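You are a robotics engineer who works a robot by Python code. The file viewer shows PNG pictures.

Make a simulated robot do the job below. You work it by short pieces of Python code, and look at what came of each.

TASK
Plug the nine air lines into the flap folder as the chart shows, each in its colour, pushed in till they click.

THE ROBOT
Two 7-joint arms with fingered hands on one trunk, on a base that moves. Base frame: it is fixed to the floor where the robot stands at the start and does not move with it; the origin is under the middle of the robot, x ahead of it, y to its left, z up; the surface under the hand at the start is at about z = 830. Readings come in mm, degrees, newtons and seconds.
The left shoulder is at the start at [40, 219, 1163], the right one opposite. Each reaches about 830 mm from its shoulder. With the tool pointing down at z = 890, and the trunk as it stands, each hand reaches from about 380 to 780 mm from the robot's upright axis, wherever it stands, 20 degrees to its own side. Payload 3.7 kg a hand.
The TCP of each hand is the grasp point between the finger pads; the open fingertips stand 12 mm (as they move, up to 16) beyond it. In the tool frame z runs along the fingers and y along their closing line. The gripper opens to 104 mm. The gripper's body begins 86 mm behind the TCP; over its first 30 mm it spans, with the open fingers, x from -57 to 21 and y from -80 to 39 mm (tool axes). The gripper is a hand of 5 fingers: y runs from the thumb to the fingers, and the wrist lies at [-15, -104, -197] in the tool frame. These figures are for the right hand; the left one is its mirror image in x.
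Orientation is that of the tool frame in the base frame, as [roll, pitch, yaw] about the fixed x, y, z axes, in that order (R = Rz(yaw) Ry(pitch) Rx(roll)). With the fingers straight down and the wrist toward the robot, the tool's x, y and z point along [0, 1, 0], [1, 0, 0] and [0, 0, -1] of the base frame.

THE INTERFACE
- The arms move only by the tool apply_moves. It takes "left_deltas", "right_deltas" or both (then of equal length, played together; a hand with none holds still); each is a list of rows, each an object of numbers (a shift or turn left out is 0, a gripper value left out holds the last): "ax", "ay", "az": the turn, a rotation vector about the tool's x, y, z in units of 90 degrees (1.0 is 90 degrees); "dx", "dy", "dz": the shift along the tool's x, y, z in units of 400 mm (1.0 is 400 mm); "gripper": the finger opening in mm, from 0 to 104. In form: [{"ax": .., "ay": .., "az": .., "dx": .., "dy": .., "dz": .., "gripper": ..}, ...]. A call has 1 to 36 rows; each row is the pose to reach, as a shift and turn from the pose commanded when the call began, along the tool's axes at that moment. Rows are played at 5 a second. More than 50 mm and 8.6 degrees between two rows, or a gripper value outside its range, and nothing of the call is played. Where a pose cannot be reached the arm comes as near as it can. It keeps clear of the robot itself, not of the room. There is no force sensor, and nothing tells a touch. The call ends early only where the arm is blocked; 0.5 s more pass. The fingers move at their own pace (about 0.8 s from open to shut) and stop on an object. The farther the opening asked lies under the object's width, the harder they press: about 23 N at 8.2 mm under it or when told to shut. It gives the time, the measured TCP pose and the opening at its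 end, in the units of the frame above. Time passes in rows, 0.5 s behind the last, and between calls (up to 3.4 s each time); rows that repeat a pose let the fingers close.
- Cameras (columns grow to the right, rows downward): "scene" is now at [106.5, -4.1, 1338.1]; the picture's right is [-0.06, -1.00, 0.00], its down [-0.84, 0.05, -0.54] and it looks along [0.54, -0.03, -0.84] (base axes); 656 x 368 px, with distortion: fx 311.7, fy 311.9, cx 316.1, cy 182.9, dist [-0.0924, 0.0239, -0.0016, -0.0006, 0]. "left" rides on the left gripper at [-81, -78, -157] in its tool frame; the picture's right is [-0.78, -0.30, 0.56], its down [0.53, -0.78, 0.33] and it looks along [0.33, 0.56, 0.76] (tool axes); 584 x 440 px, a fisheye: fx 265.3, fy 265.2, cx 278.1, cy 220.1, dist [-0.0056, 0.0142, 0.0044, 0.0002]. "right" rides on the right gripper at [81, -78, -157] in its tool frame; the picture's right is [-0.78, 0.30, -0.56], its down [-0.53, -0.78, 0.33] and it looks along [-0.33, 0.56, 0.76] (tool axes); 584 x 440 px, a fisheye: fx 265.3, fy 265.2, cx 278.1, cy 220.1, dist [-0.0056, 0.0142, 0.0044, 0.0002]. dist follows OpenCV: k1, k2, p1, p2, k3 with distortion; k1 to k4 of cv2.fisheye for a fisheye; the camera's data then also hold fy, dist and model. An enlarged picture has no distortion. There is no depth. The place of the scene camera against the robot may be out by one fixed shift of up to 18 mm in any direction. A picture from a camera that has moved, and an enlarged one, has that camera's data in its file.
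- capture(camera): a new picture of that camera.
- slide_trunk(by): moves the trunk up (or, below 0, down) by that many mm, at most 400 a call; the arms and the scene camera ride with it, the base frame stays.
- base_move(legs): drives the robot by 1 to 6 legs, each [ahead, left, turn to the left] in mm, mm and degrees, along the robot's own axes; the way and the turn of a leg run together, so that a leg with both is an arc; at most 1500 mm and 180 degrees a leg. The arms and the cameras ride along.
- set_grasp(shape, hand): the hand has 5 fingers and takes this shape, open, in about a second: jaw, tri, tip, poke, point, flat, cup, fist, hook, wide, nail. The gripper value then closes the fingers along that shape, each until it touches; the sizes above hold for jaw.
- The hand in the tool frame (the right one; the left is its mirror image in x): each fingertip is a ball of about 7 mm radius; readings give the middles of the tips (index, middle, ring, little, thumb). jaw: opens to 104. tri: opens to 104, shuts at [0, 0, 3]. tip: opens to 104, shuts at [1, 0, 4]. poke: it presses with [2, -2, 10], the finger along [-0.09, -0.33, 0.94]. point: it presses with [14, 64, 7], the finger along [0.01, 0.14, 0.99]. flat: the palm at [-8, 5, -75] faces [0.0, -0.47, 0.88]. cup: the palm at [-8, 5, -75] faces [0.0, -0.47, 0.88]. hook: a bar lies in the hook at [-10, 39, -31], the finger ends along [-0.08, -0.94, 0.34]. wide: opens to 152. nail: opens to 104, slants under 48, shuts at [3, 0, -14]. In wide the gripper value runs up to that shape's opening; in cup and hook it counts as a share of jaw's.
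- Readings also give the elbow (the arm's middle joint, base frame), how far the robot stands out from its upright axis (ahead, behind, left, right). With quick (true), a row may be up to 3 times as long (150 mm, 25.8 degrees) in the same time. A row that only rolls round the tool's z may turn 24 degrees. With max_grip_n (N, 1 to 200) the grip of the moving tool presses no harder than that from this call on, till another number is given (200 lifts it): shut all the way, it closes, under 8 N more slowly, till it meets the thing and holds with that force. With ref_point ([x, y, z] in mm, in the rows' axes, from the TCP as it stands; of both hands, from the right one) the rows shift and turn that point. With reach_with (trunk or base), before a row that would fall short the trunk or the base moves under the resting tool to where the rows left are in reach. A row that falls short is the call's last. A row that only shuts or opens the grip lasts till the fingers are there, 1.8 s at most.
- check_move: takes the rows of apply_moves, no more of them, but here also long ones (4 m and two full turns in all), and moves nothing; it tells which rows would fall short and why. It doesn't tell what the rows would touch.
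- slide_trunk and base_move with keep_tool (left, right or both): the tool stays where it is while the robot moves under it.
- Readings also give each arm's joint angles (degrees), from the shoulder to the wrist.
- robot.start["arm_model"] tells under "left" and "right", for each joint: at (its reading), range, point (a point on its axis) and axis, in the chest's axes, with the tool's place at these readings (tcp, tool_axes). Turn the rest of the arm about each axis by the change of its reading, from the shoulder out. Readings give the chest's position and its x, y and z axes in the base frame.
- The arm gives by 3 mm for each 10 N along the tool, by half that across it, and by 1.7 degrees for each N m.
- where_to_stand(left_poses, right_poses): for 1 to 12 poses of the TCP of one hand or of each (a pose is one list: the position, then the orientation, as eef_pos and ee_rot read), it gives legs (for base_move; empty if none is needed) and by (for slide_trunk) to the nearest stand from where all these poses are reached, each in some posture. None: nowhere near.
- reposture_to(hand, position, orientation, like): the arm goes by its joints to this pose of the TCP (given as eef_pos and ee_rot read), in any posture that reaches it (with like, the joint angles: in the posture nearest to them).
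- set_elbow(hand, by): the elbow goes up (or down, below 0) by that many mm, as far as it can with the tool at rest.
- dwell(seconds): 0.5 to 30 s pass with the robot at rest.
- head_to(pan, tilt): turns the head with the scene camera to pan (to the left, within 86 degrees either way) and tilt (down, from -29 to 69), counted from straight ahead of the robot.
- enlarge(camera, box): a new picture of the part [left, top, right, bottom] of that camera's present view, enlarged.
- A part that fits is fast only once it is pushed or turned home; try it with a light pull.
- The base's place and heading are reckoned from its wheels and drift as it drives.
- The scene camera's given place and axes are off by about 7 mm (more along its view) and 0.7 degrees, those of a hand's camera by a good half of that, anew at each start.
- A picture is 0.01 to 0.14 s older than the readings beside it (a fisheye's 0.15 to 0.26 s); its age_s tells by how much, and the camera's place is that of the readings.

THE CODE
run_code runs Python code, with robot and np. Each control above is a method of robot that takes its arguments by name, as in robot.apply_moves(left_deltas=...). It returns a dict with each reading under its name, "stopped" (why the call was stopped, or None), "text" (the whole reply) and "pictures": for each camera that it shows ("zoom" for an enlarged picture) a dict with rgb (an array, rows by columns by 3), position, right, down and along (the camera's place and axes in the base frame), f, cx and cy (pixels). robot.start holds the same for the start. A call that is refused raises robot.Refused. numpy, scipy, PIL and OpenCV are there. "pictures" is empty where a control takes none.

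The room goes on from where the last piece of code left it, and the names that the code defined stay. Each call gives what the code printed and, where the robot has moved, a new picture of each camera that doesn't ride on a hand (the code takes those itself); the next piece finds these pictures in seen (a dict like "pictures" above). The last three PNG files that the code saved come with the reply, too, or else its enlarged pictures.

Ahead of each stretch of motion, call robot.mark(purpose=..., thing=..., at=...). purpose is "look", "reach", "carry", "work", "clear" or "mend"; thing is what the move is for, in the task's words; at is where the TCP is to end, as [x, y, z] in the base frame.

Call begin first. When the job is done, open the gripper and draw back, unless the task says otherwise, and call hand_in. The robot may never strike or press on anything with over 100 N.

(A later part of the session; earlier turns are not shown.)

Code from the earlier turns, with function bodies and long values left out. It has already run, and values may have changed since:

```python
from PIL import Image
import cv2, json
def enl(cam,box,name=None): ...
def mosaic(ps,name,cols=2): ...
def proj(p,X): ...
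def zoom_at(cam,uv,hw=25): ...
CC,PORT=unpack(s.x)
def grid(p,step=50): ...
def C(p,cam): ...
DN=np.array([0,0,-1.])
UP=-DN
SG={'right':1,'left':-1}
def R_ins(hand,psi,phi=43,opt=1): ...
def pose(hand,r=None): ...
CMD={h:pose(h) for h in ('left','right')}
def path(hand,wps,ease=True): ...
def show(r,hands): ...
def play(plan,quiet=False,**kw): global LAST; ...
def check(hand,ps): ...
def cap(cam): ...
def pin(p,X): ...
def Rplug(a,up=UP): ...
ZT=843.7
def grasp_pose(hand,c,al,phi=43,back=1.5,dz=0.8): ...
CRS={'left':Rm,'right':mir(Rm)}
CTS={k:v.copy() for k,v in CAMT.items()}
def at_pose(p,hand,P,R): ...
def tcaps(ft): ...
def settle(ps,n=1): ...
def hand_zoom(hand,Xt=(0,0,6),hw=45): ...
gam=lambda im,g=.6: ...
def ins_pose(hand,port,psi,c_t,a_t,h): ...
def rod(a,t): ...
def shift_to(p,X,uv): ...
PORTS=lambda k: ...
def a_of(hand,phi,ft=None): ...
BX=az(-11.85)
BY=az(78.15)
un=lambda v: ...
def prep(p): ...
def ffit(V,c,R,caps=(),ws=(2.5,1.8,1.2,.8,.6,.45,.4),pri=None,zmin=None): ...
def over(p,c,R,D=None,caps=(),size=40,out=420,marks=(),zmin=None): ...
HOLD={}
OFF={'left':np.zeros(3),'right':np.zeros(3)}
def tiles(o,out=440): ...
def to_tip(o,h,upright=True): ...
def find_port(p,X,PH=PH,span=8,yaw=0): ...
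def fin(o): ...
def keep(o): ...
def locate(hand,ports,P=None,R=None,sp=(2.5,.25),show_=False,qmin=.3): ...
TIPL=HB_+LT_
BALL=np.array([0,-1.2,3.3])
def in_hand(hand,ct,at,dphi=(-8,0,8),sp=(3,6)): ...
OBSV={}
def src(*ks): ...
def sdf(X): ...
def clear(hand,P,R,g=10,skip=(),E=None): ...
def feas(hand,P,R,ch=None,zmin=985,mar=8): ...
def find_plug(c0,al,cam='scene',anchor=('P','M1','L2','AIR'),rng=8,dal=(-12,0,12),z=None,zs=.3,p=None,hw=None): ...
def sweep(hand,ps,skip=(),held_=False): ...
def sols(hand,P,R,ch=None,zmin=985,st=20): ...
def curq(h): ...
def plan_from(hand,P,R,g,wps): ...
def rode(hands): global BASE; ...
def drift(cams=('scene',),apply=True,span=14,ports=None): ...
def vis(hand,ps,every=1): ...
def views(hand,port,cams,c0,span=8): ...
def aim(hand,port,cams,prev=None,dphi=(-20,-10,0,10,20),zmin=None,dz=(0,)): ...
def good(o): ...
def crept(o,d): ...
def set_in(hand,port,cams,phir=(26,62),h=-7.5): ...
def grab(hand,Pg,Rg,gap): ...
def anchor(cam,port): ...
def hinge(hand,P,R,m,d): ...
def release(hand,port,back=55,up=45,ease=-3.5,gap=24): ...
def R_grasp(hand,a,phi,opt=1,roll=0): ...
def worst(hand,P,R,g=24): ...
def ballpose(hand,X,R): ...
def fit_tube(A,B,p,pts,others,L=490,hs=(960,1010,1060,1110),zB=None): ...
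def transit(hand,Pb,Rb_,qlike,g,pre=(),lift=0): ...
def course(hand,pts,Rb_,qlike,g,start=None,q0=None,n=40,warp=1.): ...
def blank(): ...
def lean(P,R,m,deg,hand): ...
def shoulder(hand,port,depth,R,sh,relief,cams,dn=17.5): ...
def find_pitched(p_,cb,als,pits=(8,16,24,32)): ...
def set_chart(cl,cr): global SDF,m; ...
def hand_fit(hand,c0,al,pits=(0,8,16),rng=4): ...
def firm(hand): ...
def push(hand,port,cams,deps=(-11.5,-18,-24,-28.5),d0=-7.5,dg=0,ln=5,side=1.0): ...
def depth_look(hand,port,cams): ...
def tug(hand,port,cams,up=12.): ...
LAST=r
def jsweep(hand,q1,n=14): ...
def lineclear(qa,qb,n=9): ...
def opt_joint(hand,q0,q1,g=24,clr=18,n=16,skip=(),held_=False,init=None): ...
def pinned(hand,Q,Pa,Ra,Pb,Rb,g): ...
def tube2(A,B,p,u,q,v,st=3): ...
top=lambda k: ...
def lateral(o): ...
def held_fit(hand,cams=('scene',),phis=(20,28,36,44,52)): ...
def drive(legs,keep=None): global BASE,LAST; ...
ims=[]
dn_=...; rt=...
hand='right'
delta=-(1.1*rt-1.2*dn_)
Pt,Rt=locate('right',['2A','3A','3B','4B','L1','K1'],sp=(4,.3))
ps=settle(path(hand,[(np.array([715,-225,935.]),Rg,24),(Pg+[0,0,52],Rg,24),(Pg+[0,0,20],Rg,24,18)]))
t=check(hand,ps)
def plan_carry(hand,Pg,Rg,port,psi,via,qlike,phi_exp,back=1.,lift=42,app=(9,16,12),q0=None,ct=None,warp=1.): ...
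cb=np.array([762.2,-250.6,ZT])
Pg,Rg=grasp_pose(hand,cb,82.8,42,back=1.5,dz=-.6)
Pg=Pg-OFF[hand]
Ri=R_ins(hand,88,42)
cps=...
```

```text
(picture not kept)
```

```python
cps,ok=plan_carry(hand,Pg,Rg,'2A',82,[(640,-215,935),(580,-140,950)],[65,45,-65,82,125,-98,-150],40,back=1.5,lift=(-35,8,50),app=(0,-20,12),warp=.75);vis(hand,cps,4)
for phi in(25,40,55):
    Ri=R_ins(hand,82,phi);print(phi,[s[0].round().tolist() for s in feas(hand,PORT['2A']+[0,0,12]-Ri@BALL,Ri,mar=2,zmin=960) if s[0][5]<0][::2])
blank()
```

```text
q [ 52.  60. -61.  69. 116. -37.   3.] -> [  61.   51.  -64.   82.  131.  -98. -158.]
31 every row is in reach
right 
hard  24 46 67 79 83 78 73 69 67 65 64 64 64 64 65 66 66 65 64 63 62 61 59 57 56 55 53 49 43 39 39
plugs 99 99 99 99 99 99 99 99 99 99 99 99 99 99 99 99 99 99 99 99 92 84 76 69 62 56 49 42 36 30 30
arch  99 99 99 99 99 99 99 99 99 99 99 99 99 99 99 99 99 99 99 99 94 87 79 72 66 59 53 45 38 30 30
tips  99 99 99 99 99 99 99 99 99 99 99 99 99 99 99 99 99 99 99 99 94 86 77 69 61 54 46 39 33 29 29
[ 761. -257.  842.] rear az -97 el -2 wrist [ 640. -386.  979.] cam [ 678. -292. 1013.]
[ 688. -239.  907.] rear az -82 el 5 wrist [ 591. -378. 1053.] cam [ 602. -274. 1076.]
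[ 646. -219.  932.] rear az -56 el 18 wrist [ 592. -368. 1089.] cam [ 550. -270. 1092.]
[ 616. -192.  945.] rear az -31 el 31 wrist [ 596. -344. 1108.] cam [ 516. -275. 1088.]
[ 592. -160.  950.] rear az -8 el 46 wrist [ 602. -313. 1113.] cam [ 508. -287. 1069.]
[ 574. -129.  949.] rear az 14 el 62 wrist [ 610. -284. 1106.] cam [ 528. -294. 1038.]
[ 559. -101.  942.] rear az 33 el 79 wrist [ 623. -256. 1089.] cam [ 572. -285.  999.]
[551. -72. 930.] rear az -110 el 90 wrist [ 634. -226. 1068.] cam [ 604. -253.  969.]
25 [[43.0, 43.0, -45.0, 75.0, 126.0, -102.0, -169.0]]
40 [[55.0, 46.0, -61.0, 81.0, 125.0, -97.0, -159.0], [42.0, 38.0, -36.0, 81.0, 112.0, -108.0, -152.0], [103.0, -14.0, 141.0, 81.0, -114.0, -106.0, 119.0], [64.0, 49.0, -75.0, 81.0, 132.0, -91.0, -163.0]]
55 [[61.0, 44.0, -65.0, 83.0, 118.0, -99.0, -145.0], [48.0, 36.0, -41.0, 83.0, 105.0, -112.0, -139.0], [103.0, 39.0, -132.0, 83.0, 156.0, -76.0, -169.0], [88.0, 45.0, -107.0, 83.0, 140.0, -83.0, -157.0], [70.0, 46.0, -78.0, 83.0, 125.0, -93.0, -148.0]]
at 289 s; pictures: scene, a.png
```

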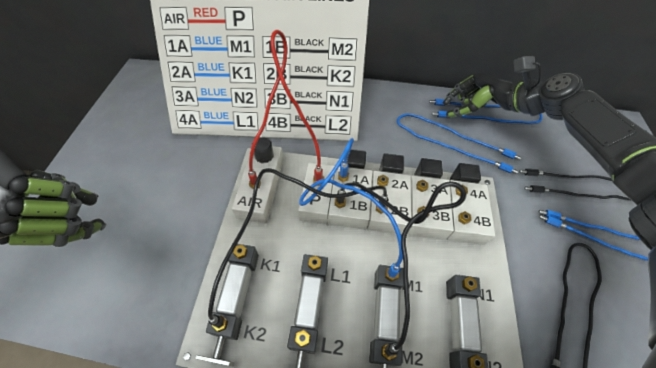

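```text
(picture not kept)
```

```python
def views(hand,port,cams,c0,span=8):
    P,R=CMD[hand];P=P+OFF[hand];ft=np.array(LAST[hand+'_fingertips']);X=PORTS(port);raw=[];V=[];qs=[];sh=np.zeros(3)
    for cam in cams:
        raw.append(hand_zoom(hand,R.T@(X*.5+c0*.5-P),48) if cam==hand else zoom_at(cam,proj(C(OBSV[cam],cam),X*.4+c0*.6),50 if cam=='scene' else 36))
    for cam,z in zip(cams,raw):
        p=prep(C(at_pose(z,hand,P,R) if cam==hand else z,cam));uv,q=find_port(p,X,span=3 if cam=='scene' else span)
        if q>(.45 if cam=='scene' else .25):
            p2=shift_to(p,X,uv)
            if cam==hand: sh=p2['position']-p['position']
            p=p2
        elif cam=='scene': q=.3
        qs.append(q);V.append(p)
    P=P+sh;return dict(V=V,P=P,R=R,X=X,caps=[(P+R@a,P+R@b,r_) for a,b,r_ in tcaps(ft)],sh=sh,ft=ft,t=LAST['time'],hand=hand,port=port,q=qs,k=0,s2=0,zmin=None)
def set_in(hand,port,cams,phir=(20,72),h=-7.5,dphi=(-24,-12,0,12,24)):
    """from the hover: aim, come close, aim again, set the tip in"""
    o=aim(hand,port,cams,dphi=dphi);out=[o]
    if not good(o) or not phir[0]<o['phi']<phir[1]: print('NOT LANDED');return out
    keep(o);Pa,Ra=to_tip(o,3.5);cl=clear(hand,Pa+OFF[hand]-[0,0,14],Ra)[0]
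    if cl<3: print('NOT LANDED, room',cl);return out
    r=play({hand:settle(path(hand,[(Pa,Ra,0,8)]))},quiet=True)
    if r['stopped'] or np.linalg.norm(pose(hand)[0]-Pa)>7: print('NOT LANDED, short');show(r,[hand]);return out
    o2=aim(hand,port,cams,prev=o);out.append(o2)
    if not good(o2) or np.linalg.norm(o2['tip'][:2])>7: print('NOT LANDED');return out
    keep(o2);d=np.clip((o2['phi']-o['phi'])/(o2['t']-o['t']),-3,3)*1.2;o3=crept(o2,d if abs(d)>1 else 0)
    Pa,Ra=to_tip(o3,min(o2['tip'][2],3.),upright=False);Pb=to_tip(o3,h,upright=False)[0];e=np.linalg.norm((Pa-CMD[hand][0])[:2])
    ps=[(Pa,Ra,0)]*(2 if e>1.5 else 1)+[(Pa+(Pb-Pa)*t,Ra,0) for t in(.3,.65,1)]
    play({hand:ps});o4=aim(hand,port,cams,prev=o2,zmin=PORTS(port)[2],dz=(0,3.5,7));out.append(o4);return out
cps,ok=plan_carry(hand,Pg,Rg,'2A',80,[(640,-215,935),(580,-140,950)],[65,45,-65,82,125,-98,-150],40,back=1.5,lift=(-35,8,50),app=(0,-20,12),warp=.75)
OBSV['scene']=cap('scene')
if ok:
    if grab(hand,Pg,Rg,24):
        robot.mark(purpose='carry',thing='blue air line plug to port 2A',at=list(cps[-1][0]));play({hand:cps})
        out=set_in(hand,'2A',('right','scene'));mosaic(sum([tiles(o,400) for o in out],[]),'a.png',2)
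    else: mosaic([in_hand(hand,*HOLD[hand])[2]],'a.png',1)
else: blank()
```

```text
q [ 52.  60. -61.  69. 116. -37.   3.] -> [  60.   52.  -64.   84.  131.  -96. -157.]
31 every row is in reach
right 
hard  24 45 66 79 83 78 72 69 66 65 64 63 63 64 65 66 66 65 64 63 62 60 59 57 55 55 53 49 44 39 39
plugs 99 99 99 99 99 99 99 99 99 99 99 99 99 99 99 99 99 99 99 99 91 84 76 69 62 55 49 42 35 29 29
arch  99 99 99 99 99 99 99 99 99 99 99 99 99 99 99 99 99 99 99 99 94 86 79 72 65 58 52 45 37 29 29
tips  99 99 99 99 99 99 99 99 99 99 99 99 99 99 99 99 99 99 99 99 93 85 77 69 61 53 46 39 33 29 29
right t 291.4 pos [ 762.2 -256.8  831.4] err [1.04 0.57 1.08] rot err 0.08 gap 8.9 q [ 53.  48. -60.  48. 122. -41. -12.] elbow [359.6, -347.5, 1049.7] chest z 1175.7
tips [  0.6  10.8   4.    0.  -13.2   3.2]
right t 298.6 pos [552.1 -64.1 926.3] err [1.47 0.02 0.89] rot err 0.39 gap 10.6 q [  52.   47.  -50.   85.  124.  -99. -151.] elbow [358.0, -341.7, 1042.2] chest z 1171.8
t 298.6 tip [-1.4  2.1 11.5] tilt 5.6 phi 45.6 ct [ 1.5 -0.8  4.4] ay 0.01 [(31, 161), (22, 65)] q [0.72 0.82] sh [-1.3 -0.5 -0.3] tips [  0.6  10.8   4.    0.  -13.2   3.2] (3.5+0.3 s)
NOT LANDED
at 299 s; pictures: scene, a.png
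```

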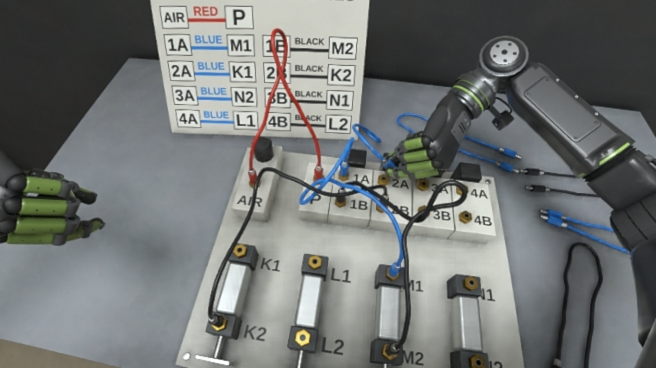

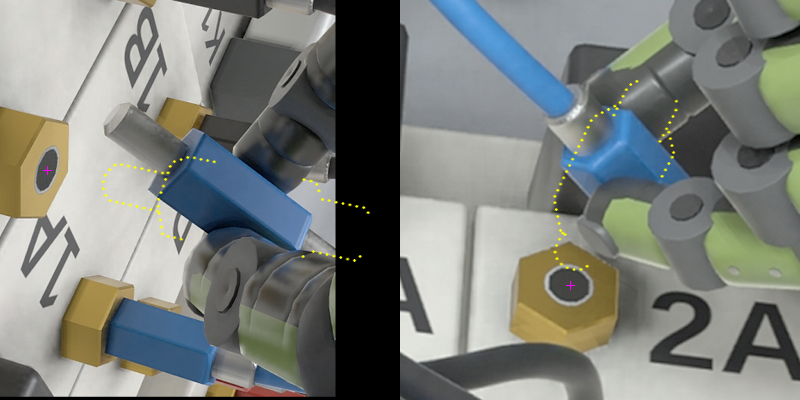

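```python
def wide(hand,port,cams,phis=range(-60,91,12)):
    P,R=CMD[hand];o=views(hand,port,cams,P+OFF[hand]+R@BALL);m=o['ft'][[0,4]].mean(0);M=o['P']+R@m;pri=lambda c_,R_:np.r_[np.cross(c_-M,R_[:,0])/1.8,((c_-M)@R_[:,0]-2)/6]
    res=sorted([ffit(o['V'],M+R@a_of(hand,f)*i,Rplug(R@a_of(hand,f),R[:,1]),o['caps'],ws=(3,2,1.3,.8),pri=pri) for f in phis for i in(0,4)],key=lambda x:-x[2])
    c,Rr,s_,cost=max([ffit(o['V'],c,Rr@rod(np.array([1.,0,0]),np.radians(ro)),o['caps'],ws=(1,.7,.5,.4,.4),pri=pri) for c,Rr,_,_ in res[:3] for ro in(0,20,40)],key=lambda x:x[2])
    o.update(c=c,Rr=Rr,cost=cost,c1=c,R1=Rr);fin(o);print('tip',o['tip'].round(1),'tilt %.1f phi %.1f'%(np.degrees(np.arccos(-Rr[2,0])),o['phi']),'ct',o['ct'].round(1),'ay %.2f'%o['at'][1],cost,np.round(o['q'],2),o['sh'].round(1),o['ft'][[0,4]].ravel());return o
o=wide(hand,'2A',('right','scene'));a=enl('scene',[320,90,520,230]);mosaic(tiles(o,400)+[gam(a['rgb'],.8)],'a.png',3)
```

```text
tip [ -8.7 -28.1  24.5] tilt 61.3 phi -21.1 ct [ 5.2 -1.6  1.2] ay 0.11 [(121, 169), (26, 50)] [0.7  0.82] [-1.4 -0.5 -0.4] [  0.6  10.8   4.    0.  -13.2   3.2]
at 303 s; pictures: a.png
```

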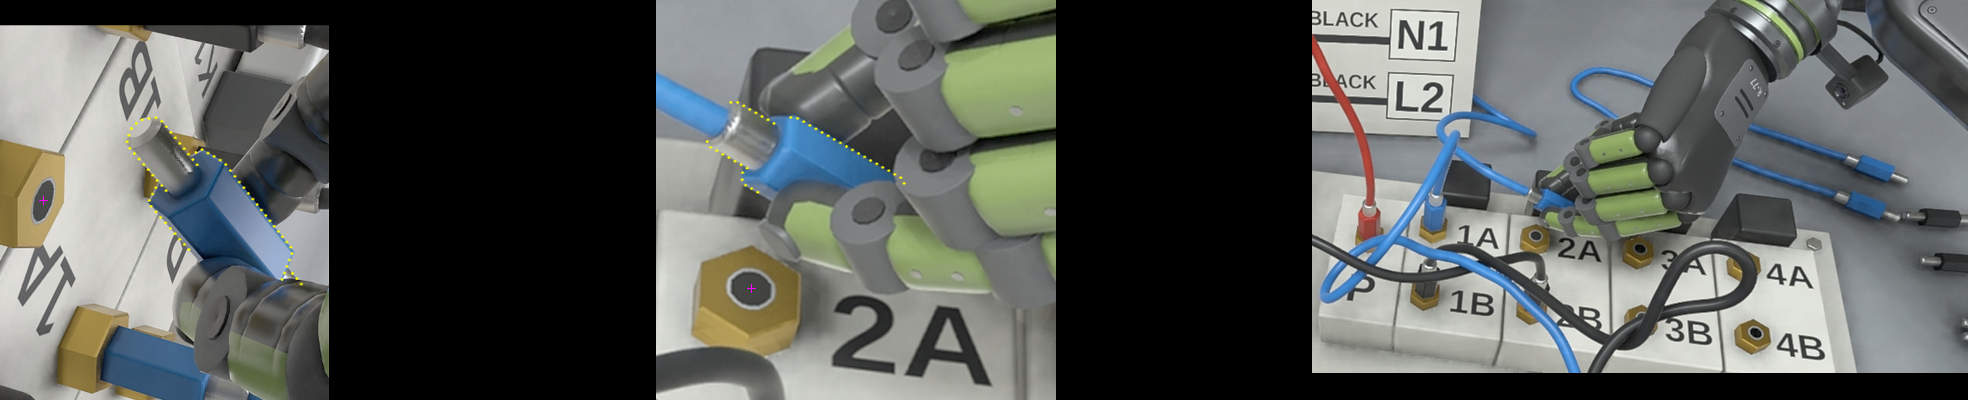

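```python
o=wide(hand,'2A',('right','scene'),phis=range(-60,1,10));P,R=CMD[hand];f_=un(R[:,2]*[1,1,0]);X=PORT['2A'];th=np.arccos(-o['Rr'][2,0])
E=X+BY*(9.5+3.5*np.cos(th)+5)+[0,0,-10.6+3.5*np.sin(th)+3.5];d=E-(X+o['tip']);print(np.degrees(th),d,'pinch z',(o['P']+R@BALL+d)[2],clear(hand,o['P']+d,R))
ps=settle(path(hand,[(P+d*[.85,.85,.3],R,0,25),(P+d,R,0,12)]));t=check(hand,ps);print(t)
if 'every row' in t and np.degrees(th)<74:
    robot.mark(purpose='mend',thing='blue air line plug, tipped in the pinch',at=list(P+d));play({hand:ps});o=wide(hand,'2A',('right','scene'),phis=range(-50,11,10))
mosaic(tiles(o,440),'a.png')
```

```text
tip [ -7.7 -28.8  29.4] tilt 71.4 phi -31.3 ct [ 3.8 -1.4  1.9] ay 0.05 [(105, 157), (12, 54)] [0.71 0.81] [-1.4 -0.5 -0.4] [  0.6  10.8   4.    0.  -13.2   3.2]
71.37337607019863 [ 10.87  44.11 -33.16] pinch z 891.4296805733718 (np.float64(12.080787658691406), np.float64(4.314804165289129), np.float64(-0.6428859692459721), 5)
every row is in reach
right 
right t 305.8 pos [563.2 -19.3 893.9] err [1.7  0.7  1.66] rot err 0.39 gap 9.5 q [  51.   40.  -54.   81.  120.  -95. -152.] elbow [380.2, -313.0, 1026.6] chest z 1173.8
tip [ 0.1 14.1 -4.6] tilt 72.7 phi -32.6 ct [ 6.2 -0.1  1.9] ay 0.11 [(95, 153), (14, 46)] [0.49 0.3 ] [-1.6 -0.7 -0. ] [  0.6  10.8   4.    3.1 -12.    3.2]
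at 306 s; pictures: scene, a.png
```

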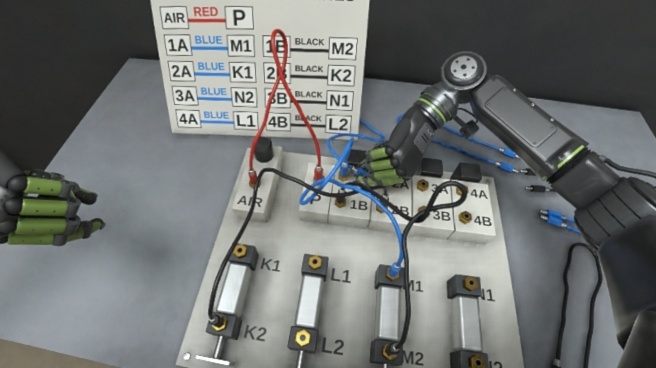

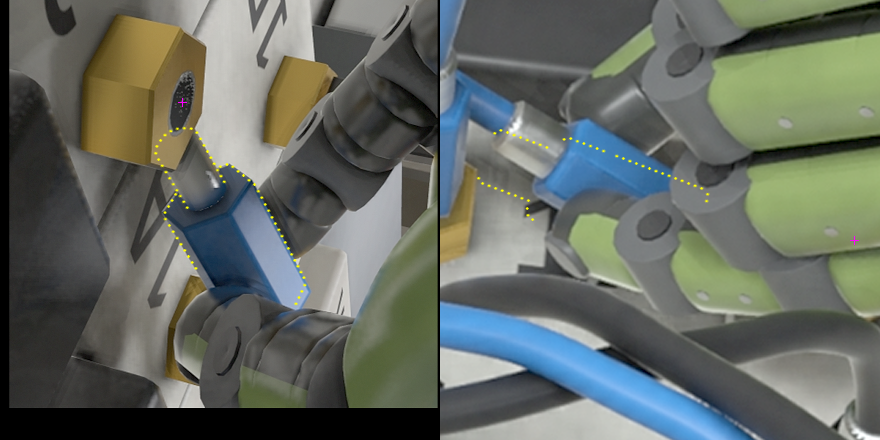

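```python
P,R=CMD[hand];m=o['ft'][[0,4]].mean(0);L=TIPL+(o['ct']-m)@o['at'];M0=o['P']+R@m;print(L,(M0-X)@BX,(M0-X)@BY,(M0-X)[2])
ps=[]
for th in np.radians([64,55,45,35,24,13,3,-4]):
    M=X+BX*(.5 if th<1 else 1.5)+BY*(9.5+3.5*np.cos(th)-1.+L*np.sin(th))+[0,0,-10.6+3.5*abs(np.sin(th))+1.8+L*np.cos(th)];ps.append((P+M-M0,R,0))
print([(p[0]-P).round(1).tolist() for p in ps]);t=check(hand,ps);print(t)
if 'every row' in t:
    play({hand:settle(ps)});o=wide(hand,'2A',('right','scene'),phis=range(-20,61,10))
mosaic(tiles(o,440),'a.png')
```

```text
31.44725902439531 -0.3818046833842789 43.44776065207467 5.585199494066046
[[0.8, -5.4, 2.5], [-0.6, -7.2, 6.5], [-1.2, -10.2, 10.3], [-2.0, -13.9, 13.4], [-3.0, -18.7, 15.8], [-4.2, -24.1, 17.0], [-5.3, -29.4, 17.2], [-6.0, -33.1, 17.2]]
every row is in reach
right 
right t 310.0 pos [556.6 -53.4 912. ] err [ 1.14 -0.28  2.53] rot err 0.39 gap 9.3 q [  51.   45.  -51.   83.  122.  -98. -153.] elbow [368.8, -333.0, 1037.7] chest z 1173.8
tip [ -1.8 -20.3  14.6] tilt 72.1 phi -32.1 ct [ 5.7 -2.3  0.1] ay 0.04 [(145, 163), (37, 58)] [0.63 0.3 ] [-1.2 -0.1  0.7] [  1.8  10.5   4.1  -0.2 -13.5   2.7]
at 310 s; pictures: scene, a.png
```

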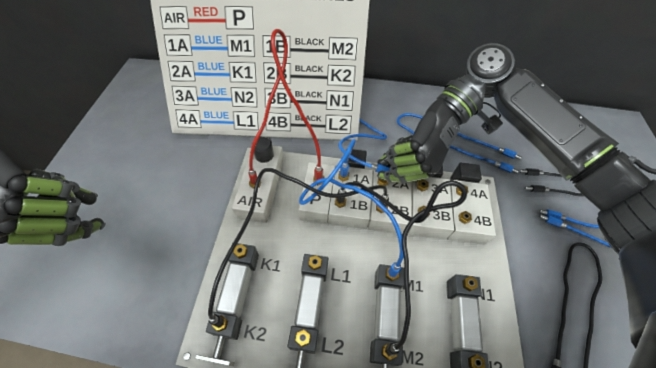

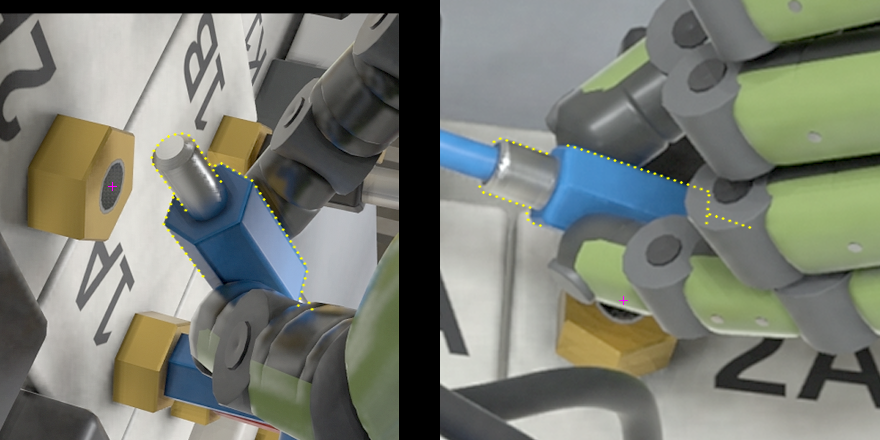

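```python
def arc_pose(o,th,ef,ez,u=0.):
    P,R=CMD[o['hand']];m=o['ft'][[0,4]].mean(0);L=TIPL+(o['ct']-m)@o['at'];M0=o['P']+R@m;th=np.radians(th);s=np.sign(R[:,2]@BY)
    return (P+o['X']+BX*u+s*BY*(9.5+3.5*np.cos(th)+ef+L*np.sin(th))+[0,0,-10.6+3.5*abs(np.sin(th))+ez+L*np.cos(th)]-M0,R,0)
o=wide(hand,'2A',('right','scene'),phis=range(-60,-9,10));th0=np.degrees(np.arccos(-o['Rr'][2,0]));P,R=CMD[hand];u0=-(o['Rr'][:,0]@BX)*30;print(th0,u0)
A1=arc_pose(o,th0,3.5,1.,u0)[0];ps=path(hand,[(np.r_[A1[:2],A1[2]+9],R,0,22),(A1,R,0,6)])+[(A1,R,0),arc_pose(o,th0,-2.5,.5,u0),arc_pose(o,th0,-2.5,.5,u0)]+[arc_pose(o,t,-2.5,.3,u0*.5) for t in(th0-8,th0-17,th0-27)]
t=check(hand,ps);print(t)
if 'every row' in t and th0<80:
    play({hand:ps});o=wide(hand,'2A',('right','scene'),phis=range(-40,31,10))
mosaic(tiles(o,440),'a.png')
```

```text
tip [ -3.9 -21.   14.9] tilt 74.3 phi -34.2 ct [ 6.5 -2.2 -0.1] ay 0.10 [(141, 160), (33, 45)] [0.63 0.3 ] [-1.5 -0.2  0.5] [  1.8  10.5   4.1  -0.2 -13.5   2.7]
74.28097476720917 1.9834792189010677
every row is in reach
right 
right t 313.2 pos [560.4 -29.8 902.6] err [0.57 0.52 2.41] rot err 0.39 gap 9.1 q [  51.   42.  -53.   82.  120.  -96. -152.] elbow [375.0, -320.0, 1032.0] chest z 1173.5
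tip [-0.8  3.7  3. ] tilt 72.1 phi -32.0 ct [ 7.3 -0.6  2.1] ay 0.11 [(74, 142), (8, 33)] [0.54 0.3 ] [-1.2 -0.1  0.9] [  0.6   9.    3.5   3.7 -10.1   1.8]
at 313 s; pictures: scene, a.png
```

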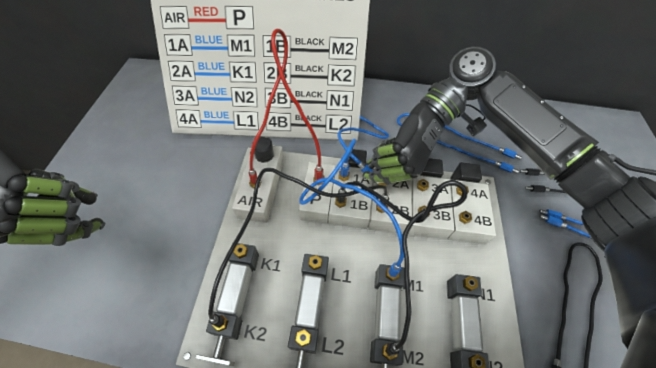

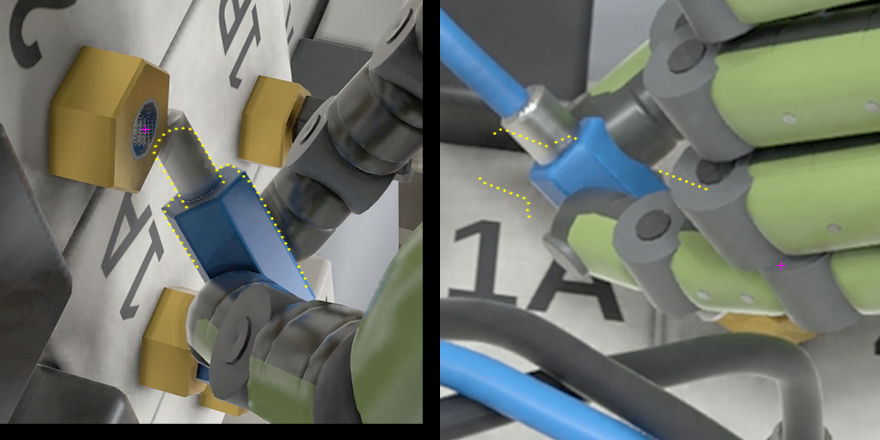

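```python
def wide(hand,port,cams,phis=range(-60,91,12),ays=(0,)):
    P,R=CMD[hand];o=views(hand,port,cams,P+OFF[hand]+R@BALL);m=o['ft'][[0,4]].mean(0);M=o['P']+R@m;pri=lambda c_,R_:np.r_[np.cross(c_-M,R_[:,0])/1.8,((c_-M)@R_[:,0]-2)/6]
    A_=[R@un(a_of(hand,f)+[0,y,0]) for f in phis for y in ays]
    res=sorted([ffit(o['V'],M+a*i,Rplug(a,R[:,1]),o['caps'],ws=(3,2,1.3,.8),pri=pri) for a in A_ for i in(0,5)],key=lambda x:-x[2])
    c,Rr,s_,cost=max([ffit(o['V'],c,Rr@rod(np.array([1.,0,0]),np.radians(ro)),o['caps'],ws=(1,.7,.5,.4,.4),pri=pri) for c,Rr,_,_ in res[:3] for ro in(0,20,40)],key=lambda x:x[2])
    o.update(c=c,Rr=Rr,cost=cost,c1=c,R1=Rr);fin(o);print('tip',o['tip'].round(1),'uv',(o['tip']@BX).round(1),(o['tip']@BY).round(1),'tilt %.1f phi %.1f'%(np.degrees(np.arccos(-Rr[2,0])),o['phi']),'ct',o['ct'].round(1),'ay %.2f'%o['at'][1],cost,np.round(o['q'],2),o['sh'].round(1),o['ft'][[0,4]].ravel());return o
o=wide(hand,'2A',('right','scene'),phis=range(-30,31,12),ays=(0,.2,.4));mosaic(tiles(o,500),'a.png')
```

```text
tip [-7.3 14.1 -6. ] uv -10.0 12.3 tilt 51.0 phi -6.7 ct [ 6.5 -0.2  3.5] ay 0.40 [(119, 148), (19, 44)] [0.54 0.3 ] [-1.1 -0.1  0.9] [  0.6   9.    3.5   3.7 -10.1   1.8]
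at 314 s; pictures: a.png
```

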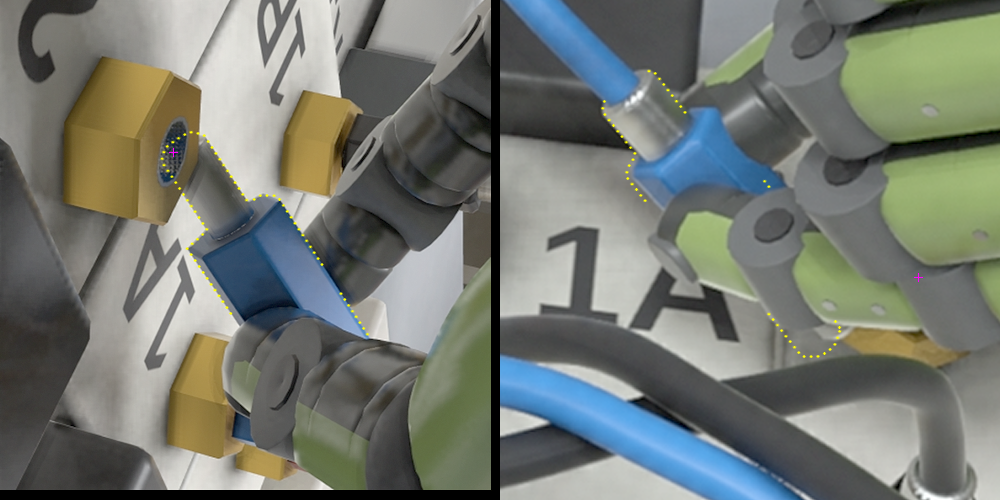

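```python
a=enl('scene',[320,100,430,190]);OBSV['left']=cap('left');u=proj(C(OBSV['left'],'left'),[660,-20,880]);print(u);l=zoom_at('left',u,60);r_=cap('right')
mosaic([grid(dict(rgb=gam(x['rgb'],.8))) for x in(a,l,r_)],'a.png',3)
```

```text
[297.42 354.19]
at 314 s; pictures: a.png
```

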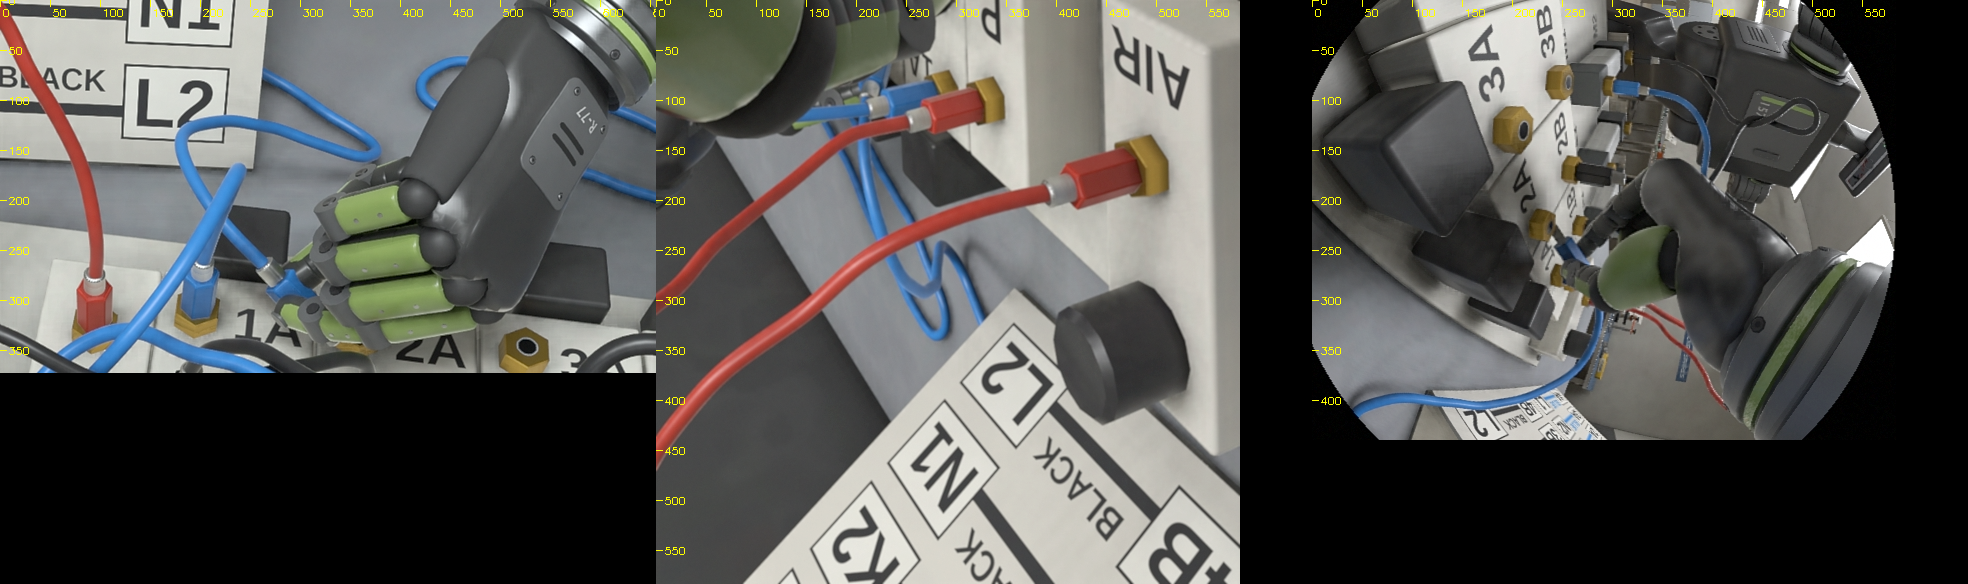

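```python
P,R=CMD[hand];m=o['ft'][[0,4]].mean(0);L=TIPL+(o['ct']-m)@o['at'];a_=o['Rr'][:,0];print(L,a_@BX,a_@BY,a_[2])
def pose_for(o,R2,a_w,E):
    """commanded pose with the plug's tip end at port+E and its axis along a_w, hinged in the pinch"""
    m=o['ft'][[0,4]].mean(0);s=(o['ct']+TIPL*o['at']-m)@o['at'];pv=o['ct']+(TIPL-s)*o['at']
    return (o['X']+E-un(a_w)*s-R2@pv-OFF[o['hand']]-o['sh'],R2,0)
def ax(th,side): th=np.radians(th);return un((DN*np.cos(th)-BY*np.sin(th))*np.sqrt(1-side**2)-BX*side)
th0=np.degrees(np.arctan2(-a_@BY,-a_[2]));print(th0)
ps=[pose_for(o,R,ax(th0,.4),BX*-4+BY*12.3+UP*-6.8),pose_for(o,R,ax(th0-3,.38),BX*1.5+BY*11.5+UP*-7),pose_for(o,R,ax(th0-10,.36),BX*1.5+BY*11+UP*-7.6),pose_for(o,R,ax(th0-20,.34),BX*1.5+BY*11+UP*-8.2)]
print([(p[0]-P).round(1).tolist() for p in ps]);play({hand:settle(ps)});o=wide(hand,'2A',('right','scene'),phis=range(-30,41,12),ays=(0,.2,.4));mosaic(tiles(o,500),'a.png')
```

```text
30.93121461551575 -0.37654978220189117 -0.6802389767780854 -0.628876137244539
47.24683470209148
[[6.5, -1.6, -1.0], [11.0, -4.2, 0.0], [9.8, -7.0, 1.9], [8.3, -11.0, 4.2]]
right t 315.4 pos [570.2 -41.9 905.7] err [ 2.06 -0.61  1.31] rot err 0.39 gap 8.6 q [  52.   42.  -52.   79.  121.  -98. -153.] elbow [377.5, -318.7, 1032.4] chest z 1173.5
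tip [16.3  5.  -6.7] uv 14.9 8.3 tilt 31.1 phi 9.0 ct [ 3.9 -3.   2.7] ay -0.05 [(50, 172), (14, 34)] [0.58 0.59] [-1.4 -0.7 -0.4] [  2.9   6.2   2.3  -5.9 -10.9   2.2]
at 316 s; pictures: scene, a.png
```

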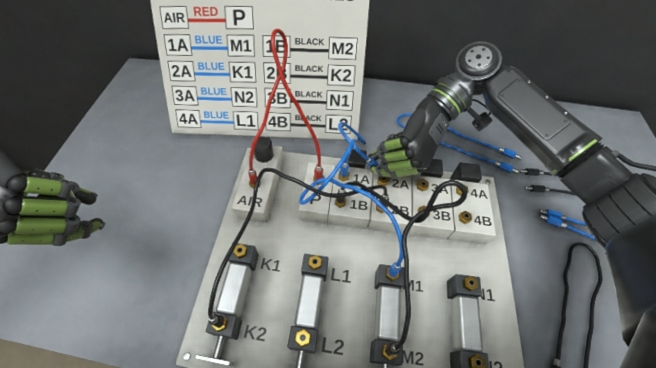

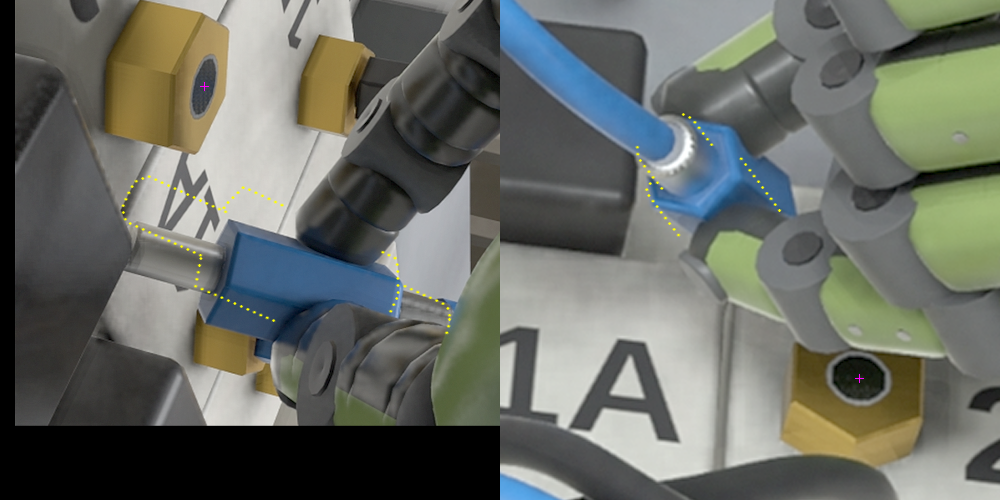

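```python
s=cap('scene');h=cap('right')
Image.fromarray(s['rgb']).resize((1312,736),Image.LANCZOS).save('a.png')
Image.fromarray(h['rgb']).resize((1168,880),Image.LANCZOS).save('b.png')
o=wide('right','2A',['right','scene'],ays=(-.4,-.2,0))
print(o.keys())
z1=hand_zoom('right',(0,0,10),60);z2=zoom_at('scene',proj(C(s,'scene'),PORT['2A']+[0,0,10]),50)
Image.fromarray(np.hstack([cv2.resize(z1['rgb'],(760,572)),cv2.resize(z2['rgb'],(1020,572))])).save('c.png')
```

```text
tip [20.3  2.6 -3.2] uv 19.3 6.7 tilt 41.0 phi -0.5 ct [ 2.5 -5.2  3.7] ay -0.12 [(108, 157), (6, 32)] [0.6  0.55] [-1.2 -0.6 -0.1] [  2.9   6.2   2.3  -5.9 -10.9   2.2]
dict_keys(['V', 'P', 'R', 'X', 'caps', 'sh', 'ft', 't', 'hand', 'port', 'q', 'k', 's2', 'zmin', 'c', 'Rr', 'cost', 'c1', 'R1', 'tip', 'ct', 'at', 'phi'])
at 316 s; pictures: a.png, b.png, c.png
```

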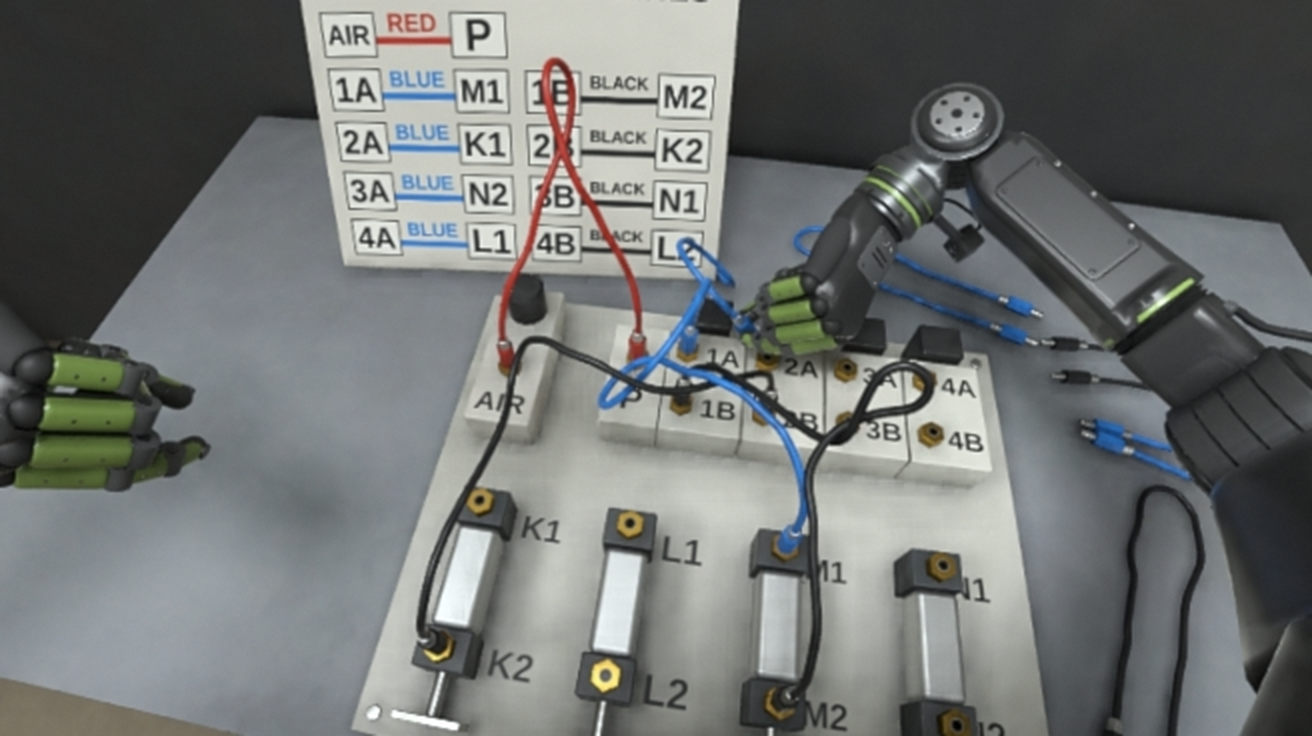

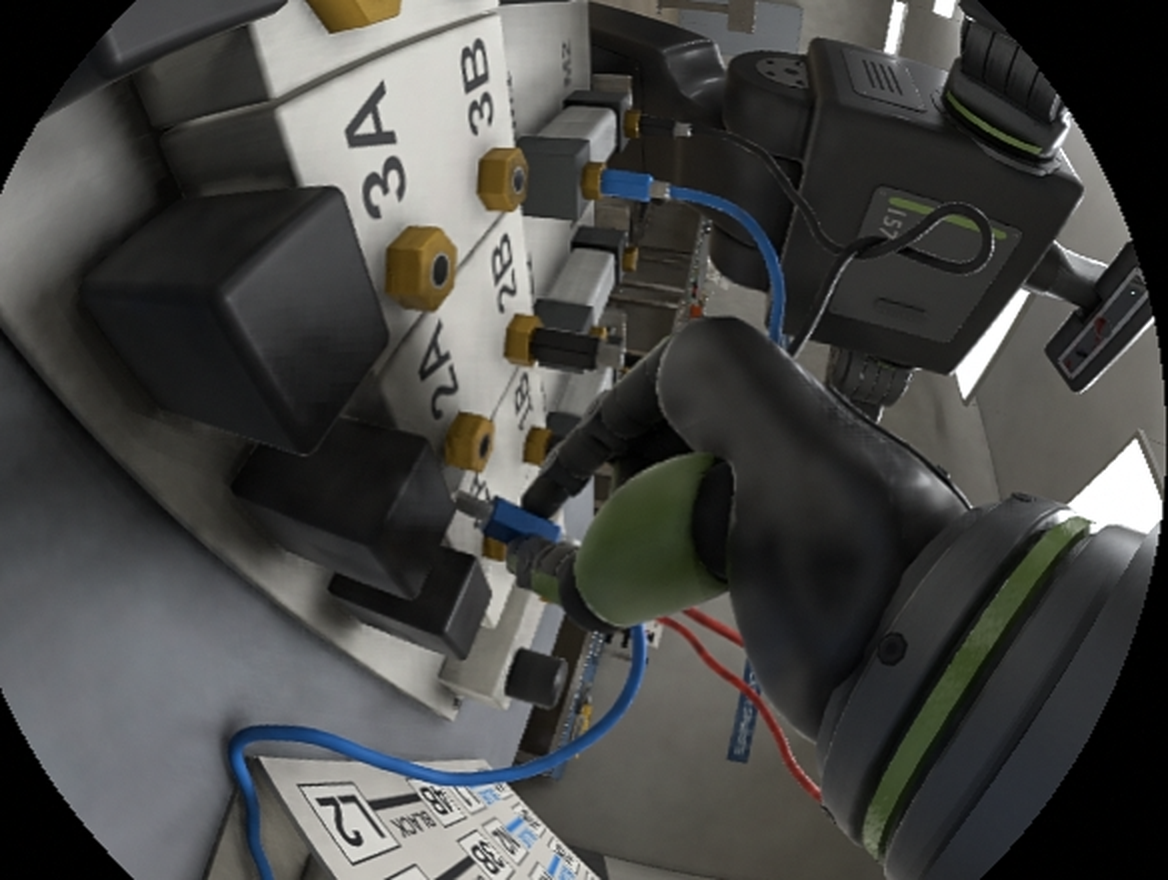

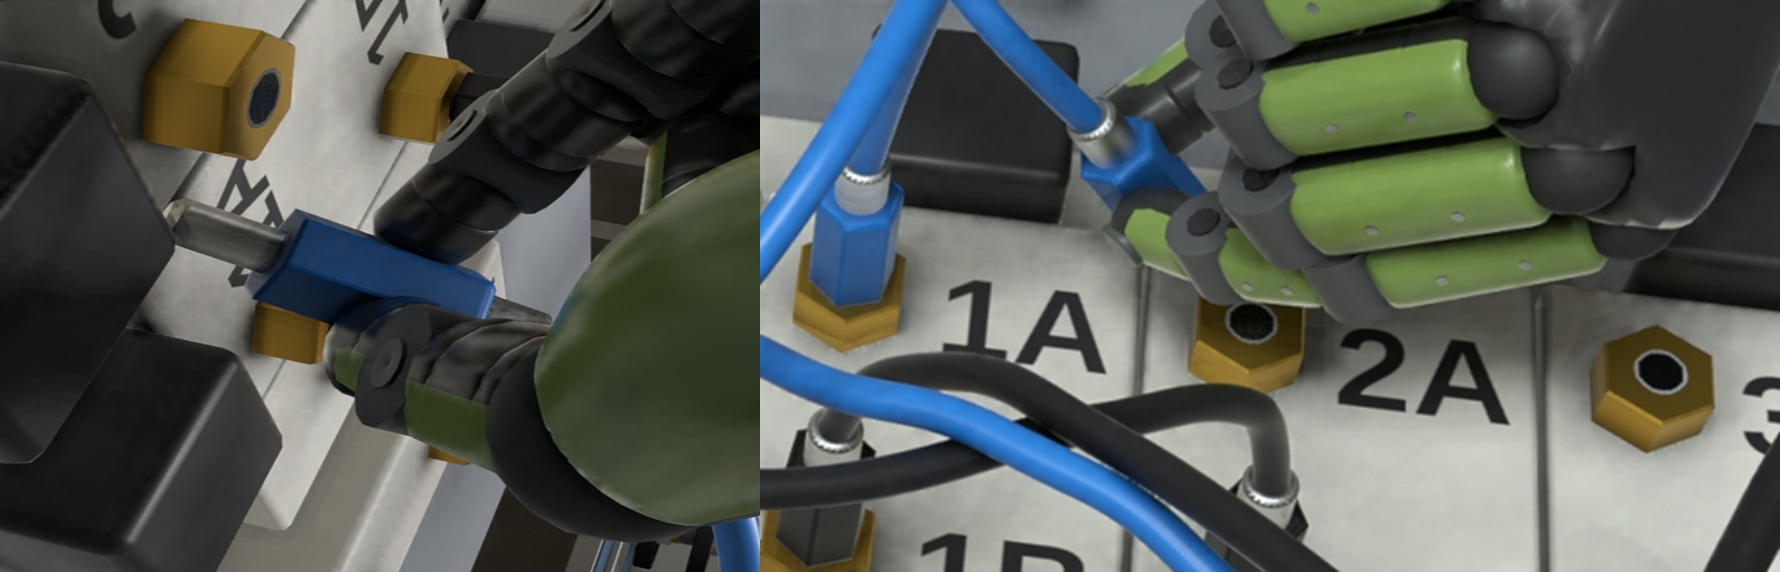

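```python
print(LAST['time'],CMD['right'][0].round(1),pose('right')[0])
ims=[over(v,o['c'],o['Rr'],caps=o['caps'],marks=[o['X']],out=600,size=45) for v in o['V']]
Image.fromarray(np.hstack(ims)).save('a.png')
l=cap('left');z=enl('scene',[300,70,520,194])
Image.fromarray(np.hstack([cv2.resize(l['rgb'],(876,660)),cv2.resize(z['rgb'],(1170,660))])).save('b.png')
st=robot.start['pictures'];print(st.keys())
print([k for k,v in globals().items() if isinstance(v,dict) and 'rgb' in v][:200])
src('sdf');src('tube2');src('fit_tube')
```

```text
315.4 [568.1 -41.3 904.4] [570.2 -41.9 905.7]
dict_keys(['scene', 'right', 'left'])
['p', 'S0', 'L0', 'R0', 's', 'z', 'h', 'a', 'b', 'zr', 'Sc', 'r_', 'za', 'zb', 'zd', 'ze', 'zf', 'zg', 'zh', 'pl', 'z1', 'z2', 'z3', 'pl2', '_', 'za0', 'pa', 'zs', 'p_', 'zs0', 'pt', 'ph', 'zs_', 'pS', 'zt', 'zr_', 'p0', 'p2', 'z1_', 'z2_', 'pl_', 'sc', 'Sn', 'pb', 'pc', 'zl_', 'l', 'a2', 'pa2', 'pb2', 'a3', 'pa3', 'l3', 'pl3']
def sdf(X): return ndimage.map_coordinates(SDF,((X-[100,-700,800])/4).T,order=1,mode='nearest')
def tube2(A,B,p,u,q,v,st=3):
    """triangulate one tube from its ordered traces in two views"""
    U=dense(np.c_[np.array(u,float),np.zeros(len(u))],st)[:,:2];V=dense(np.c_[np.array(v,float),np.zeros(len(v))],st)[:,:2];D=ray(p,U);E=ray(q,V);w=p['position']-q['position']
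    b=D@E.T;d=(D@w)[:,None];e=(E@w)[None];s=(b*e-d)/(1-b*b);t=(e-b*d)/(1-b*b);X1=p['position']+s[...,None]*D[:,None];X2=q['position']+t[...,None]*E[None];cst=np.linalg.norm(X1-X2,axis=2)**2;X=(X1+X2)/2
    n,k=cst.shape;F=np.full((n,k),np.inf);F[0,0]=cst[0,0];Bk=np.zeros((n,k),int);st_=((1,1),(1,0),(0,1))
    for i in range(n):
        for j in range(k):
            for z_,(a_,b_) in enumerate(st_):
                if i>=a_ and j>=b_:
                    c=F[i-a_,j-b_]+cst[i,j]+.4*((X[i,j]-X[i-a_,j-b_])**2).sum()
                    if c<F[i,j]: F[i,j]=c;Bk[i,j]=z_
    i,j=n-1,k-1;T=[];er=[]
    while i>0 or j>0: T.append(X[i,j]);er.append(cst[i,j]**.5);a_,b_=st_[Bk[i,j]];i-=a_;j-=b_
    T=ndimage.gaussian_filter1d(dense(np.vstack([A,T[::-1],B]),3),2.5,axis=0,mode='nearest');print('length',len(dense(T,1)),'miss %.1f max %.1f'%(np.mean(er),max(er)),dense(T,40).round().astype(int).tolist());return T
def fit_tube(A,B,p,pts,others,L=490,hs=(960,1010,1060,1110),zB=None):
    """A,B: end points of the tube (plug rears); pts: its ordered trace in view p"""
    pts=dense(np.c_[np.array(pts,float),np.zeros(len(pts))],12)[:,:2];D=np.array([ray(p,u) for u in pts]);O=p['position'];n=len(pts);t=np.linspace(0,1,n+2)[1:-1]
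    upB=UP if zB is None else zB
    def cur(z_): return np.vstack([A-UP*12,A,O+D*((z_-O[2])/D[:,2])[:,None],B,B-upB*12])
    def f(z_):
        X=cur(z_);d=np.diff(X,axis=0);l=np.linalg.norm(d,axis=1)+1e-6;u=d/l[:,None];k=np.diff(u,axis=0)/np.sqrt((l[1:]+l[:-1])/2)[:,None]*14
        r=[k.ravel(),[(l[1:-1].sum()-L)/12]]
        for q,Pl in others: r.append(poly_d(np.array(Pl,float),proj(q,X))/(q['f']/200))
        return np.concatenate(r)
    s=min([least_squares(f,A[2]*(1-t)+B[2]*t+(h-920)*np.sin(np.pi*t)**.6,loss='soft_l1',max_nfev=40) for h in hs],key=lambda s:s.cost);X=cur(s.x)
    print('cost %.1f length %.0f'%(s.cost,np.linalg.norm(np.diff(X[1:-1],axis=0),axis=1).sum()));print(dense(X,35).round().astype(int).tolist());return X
at 316 s; pictures: a.png
```

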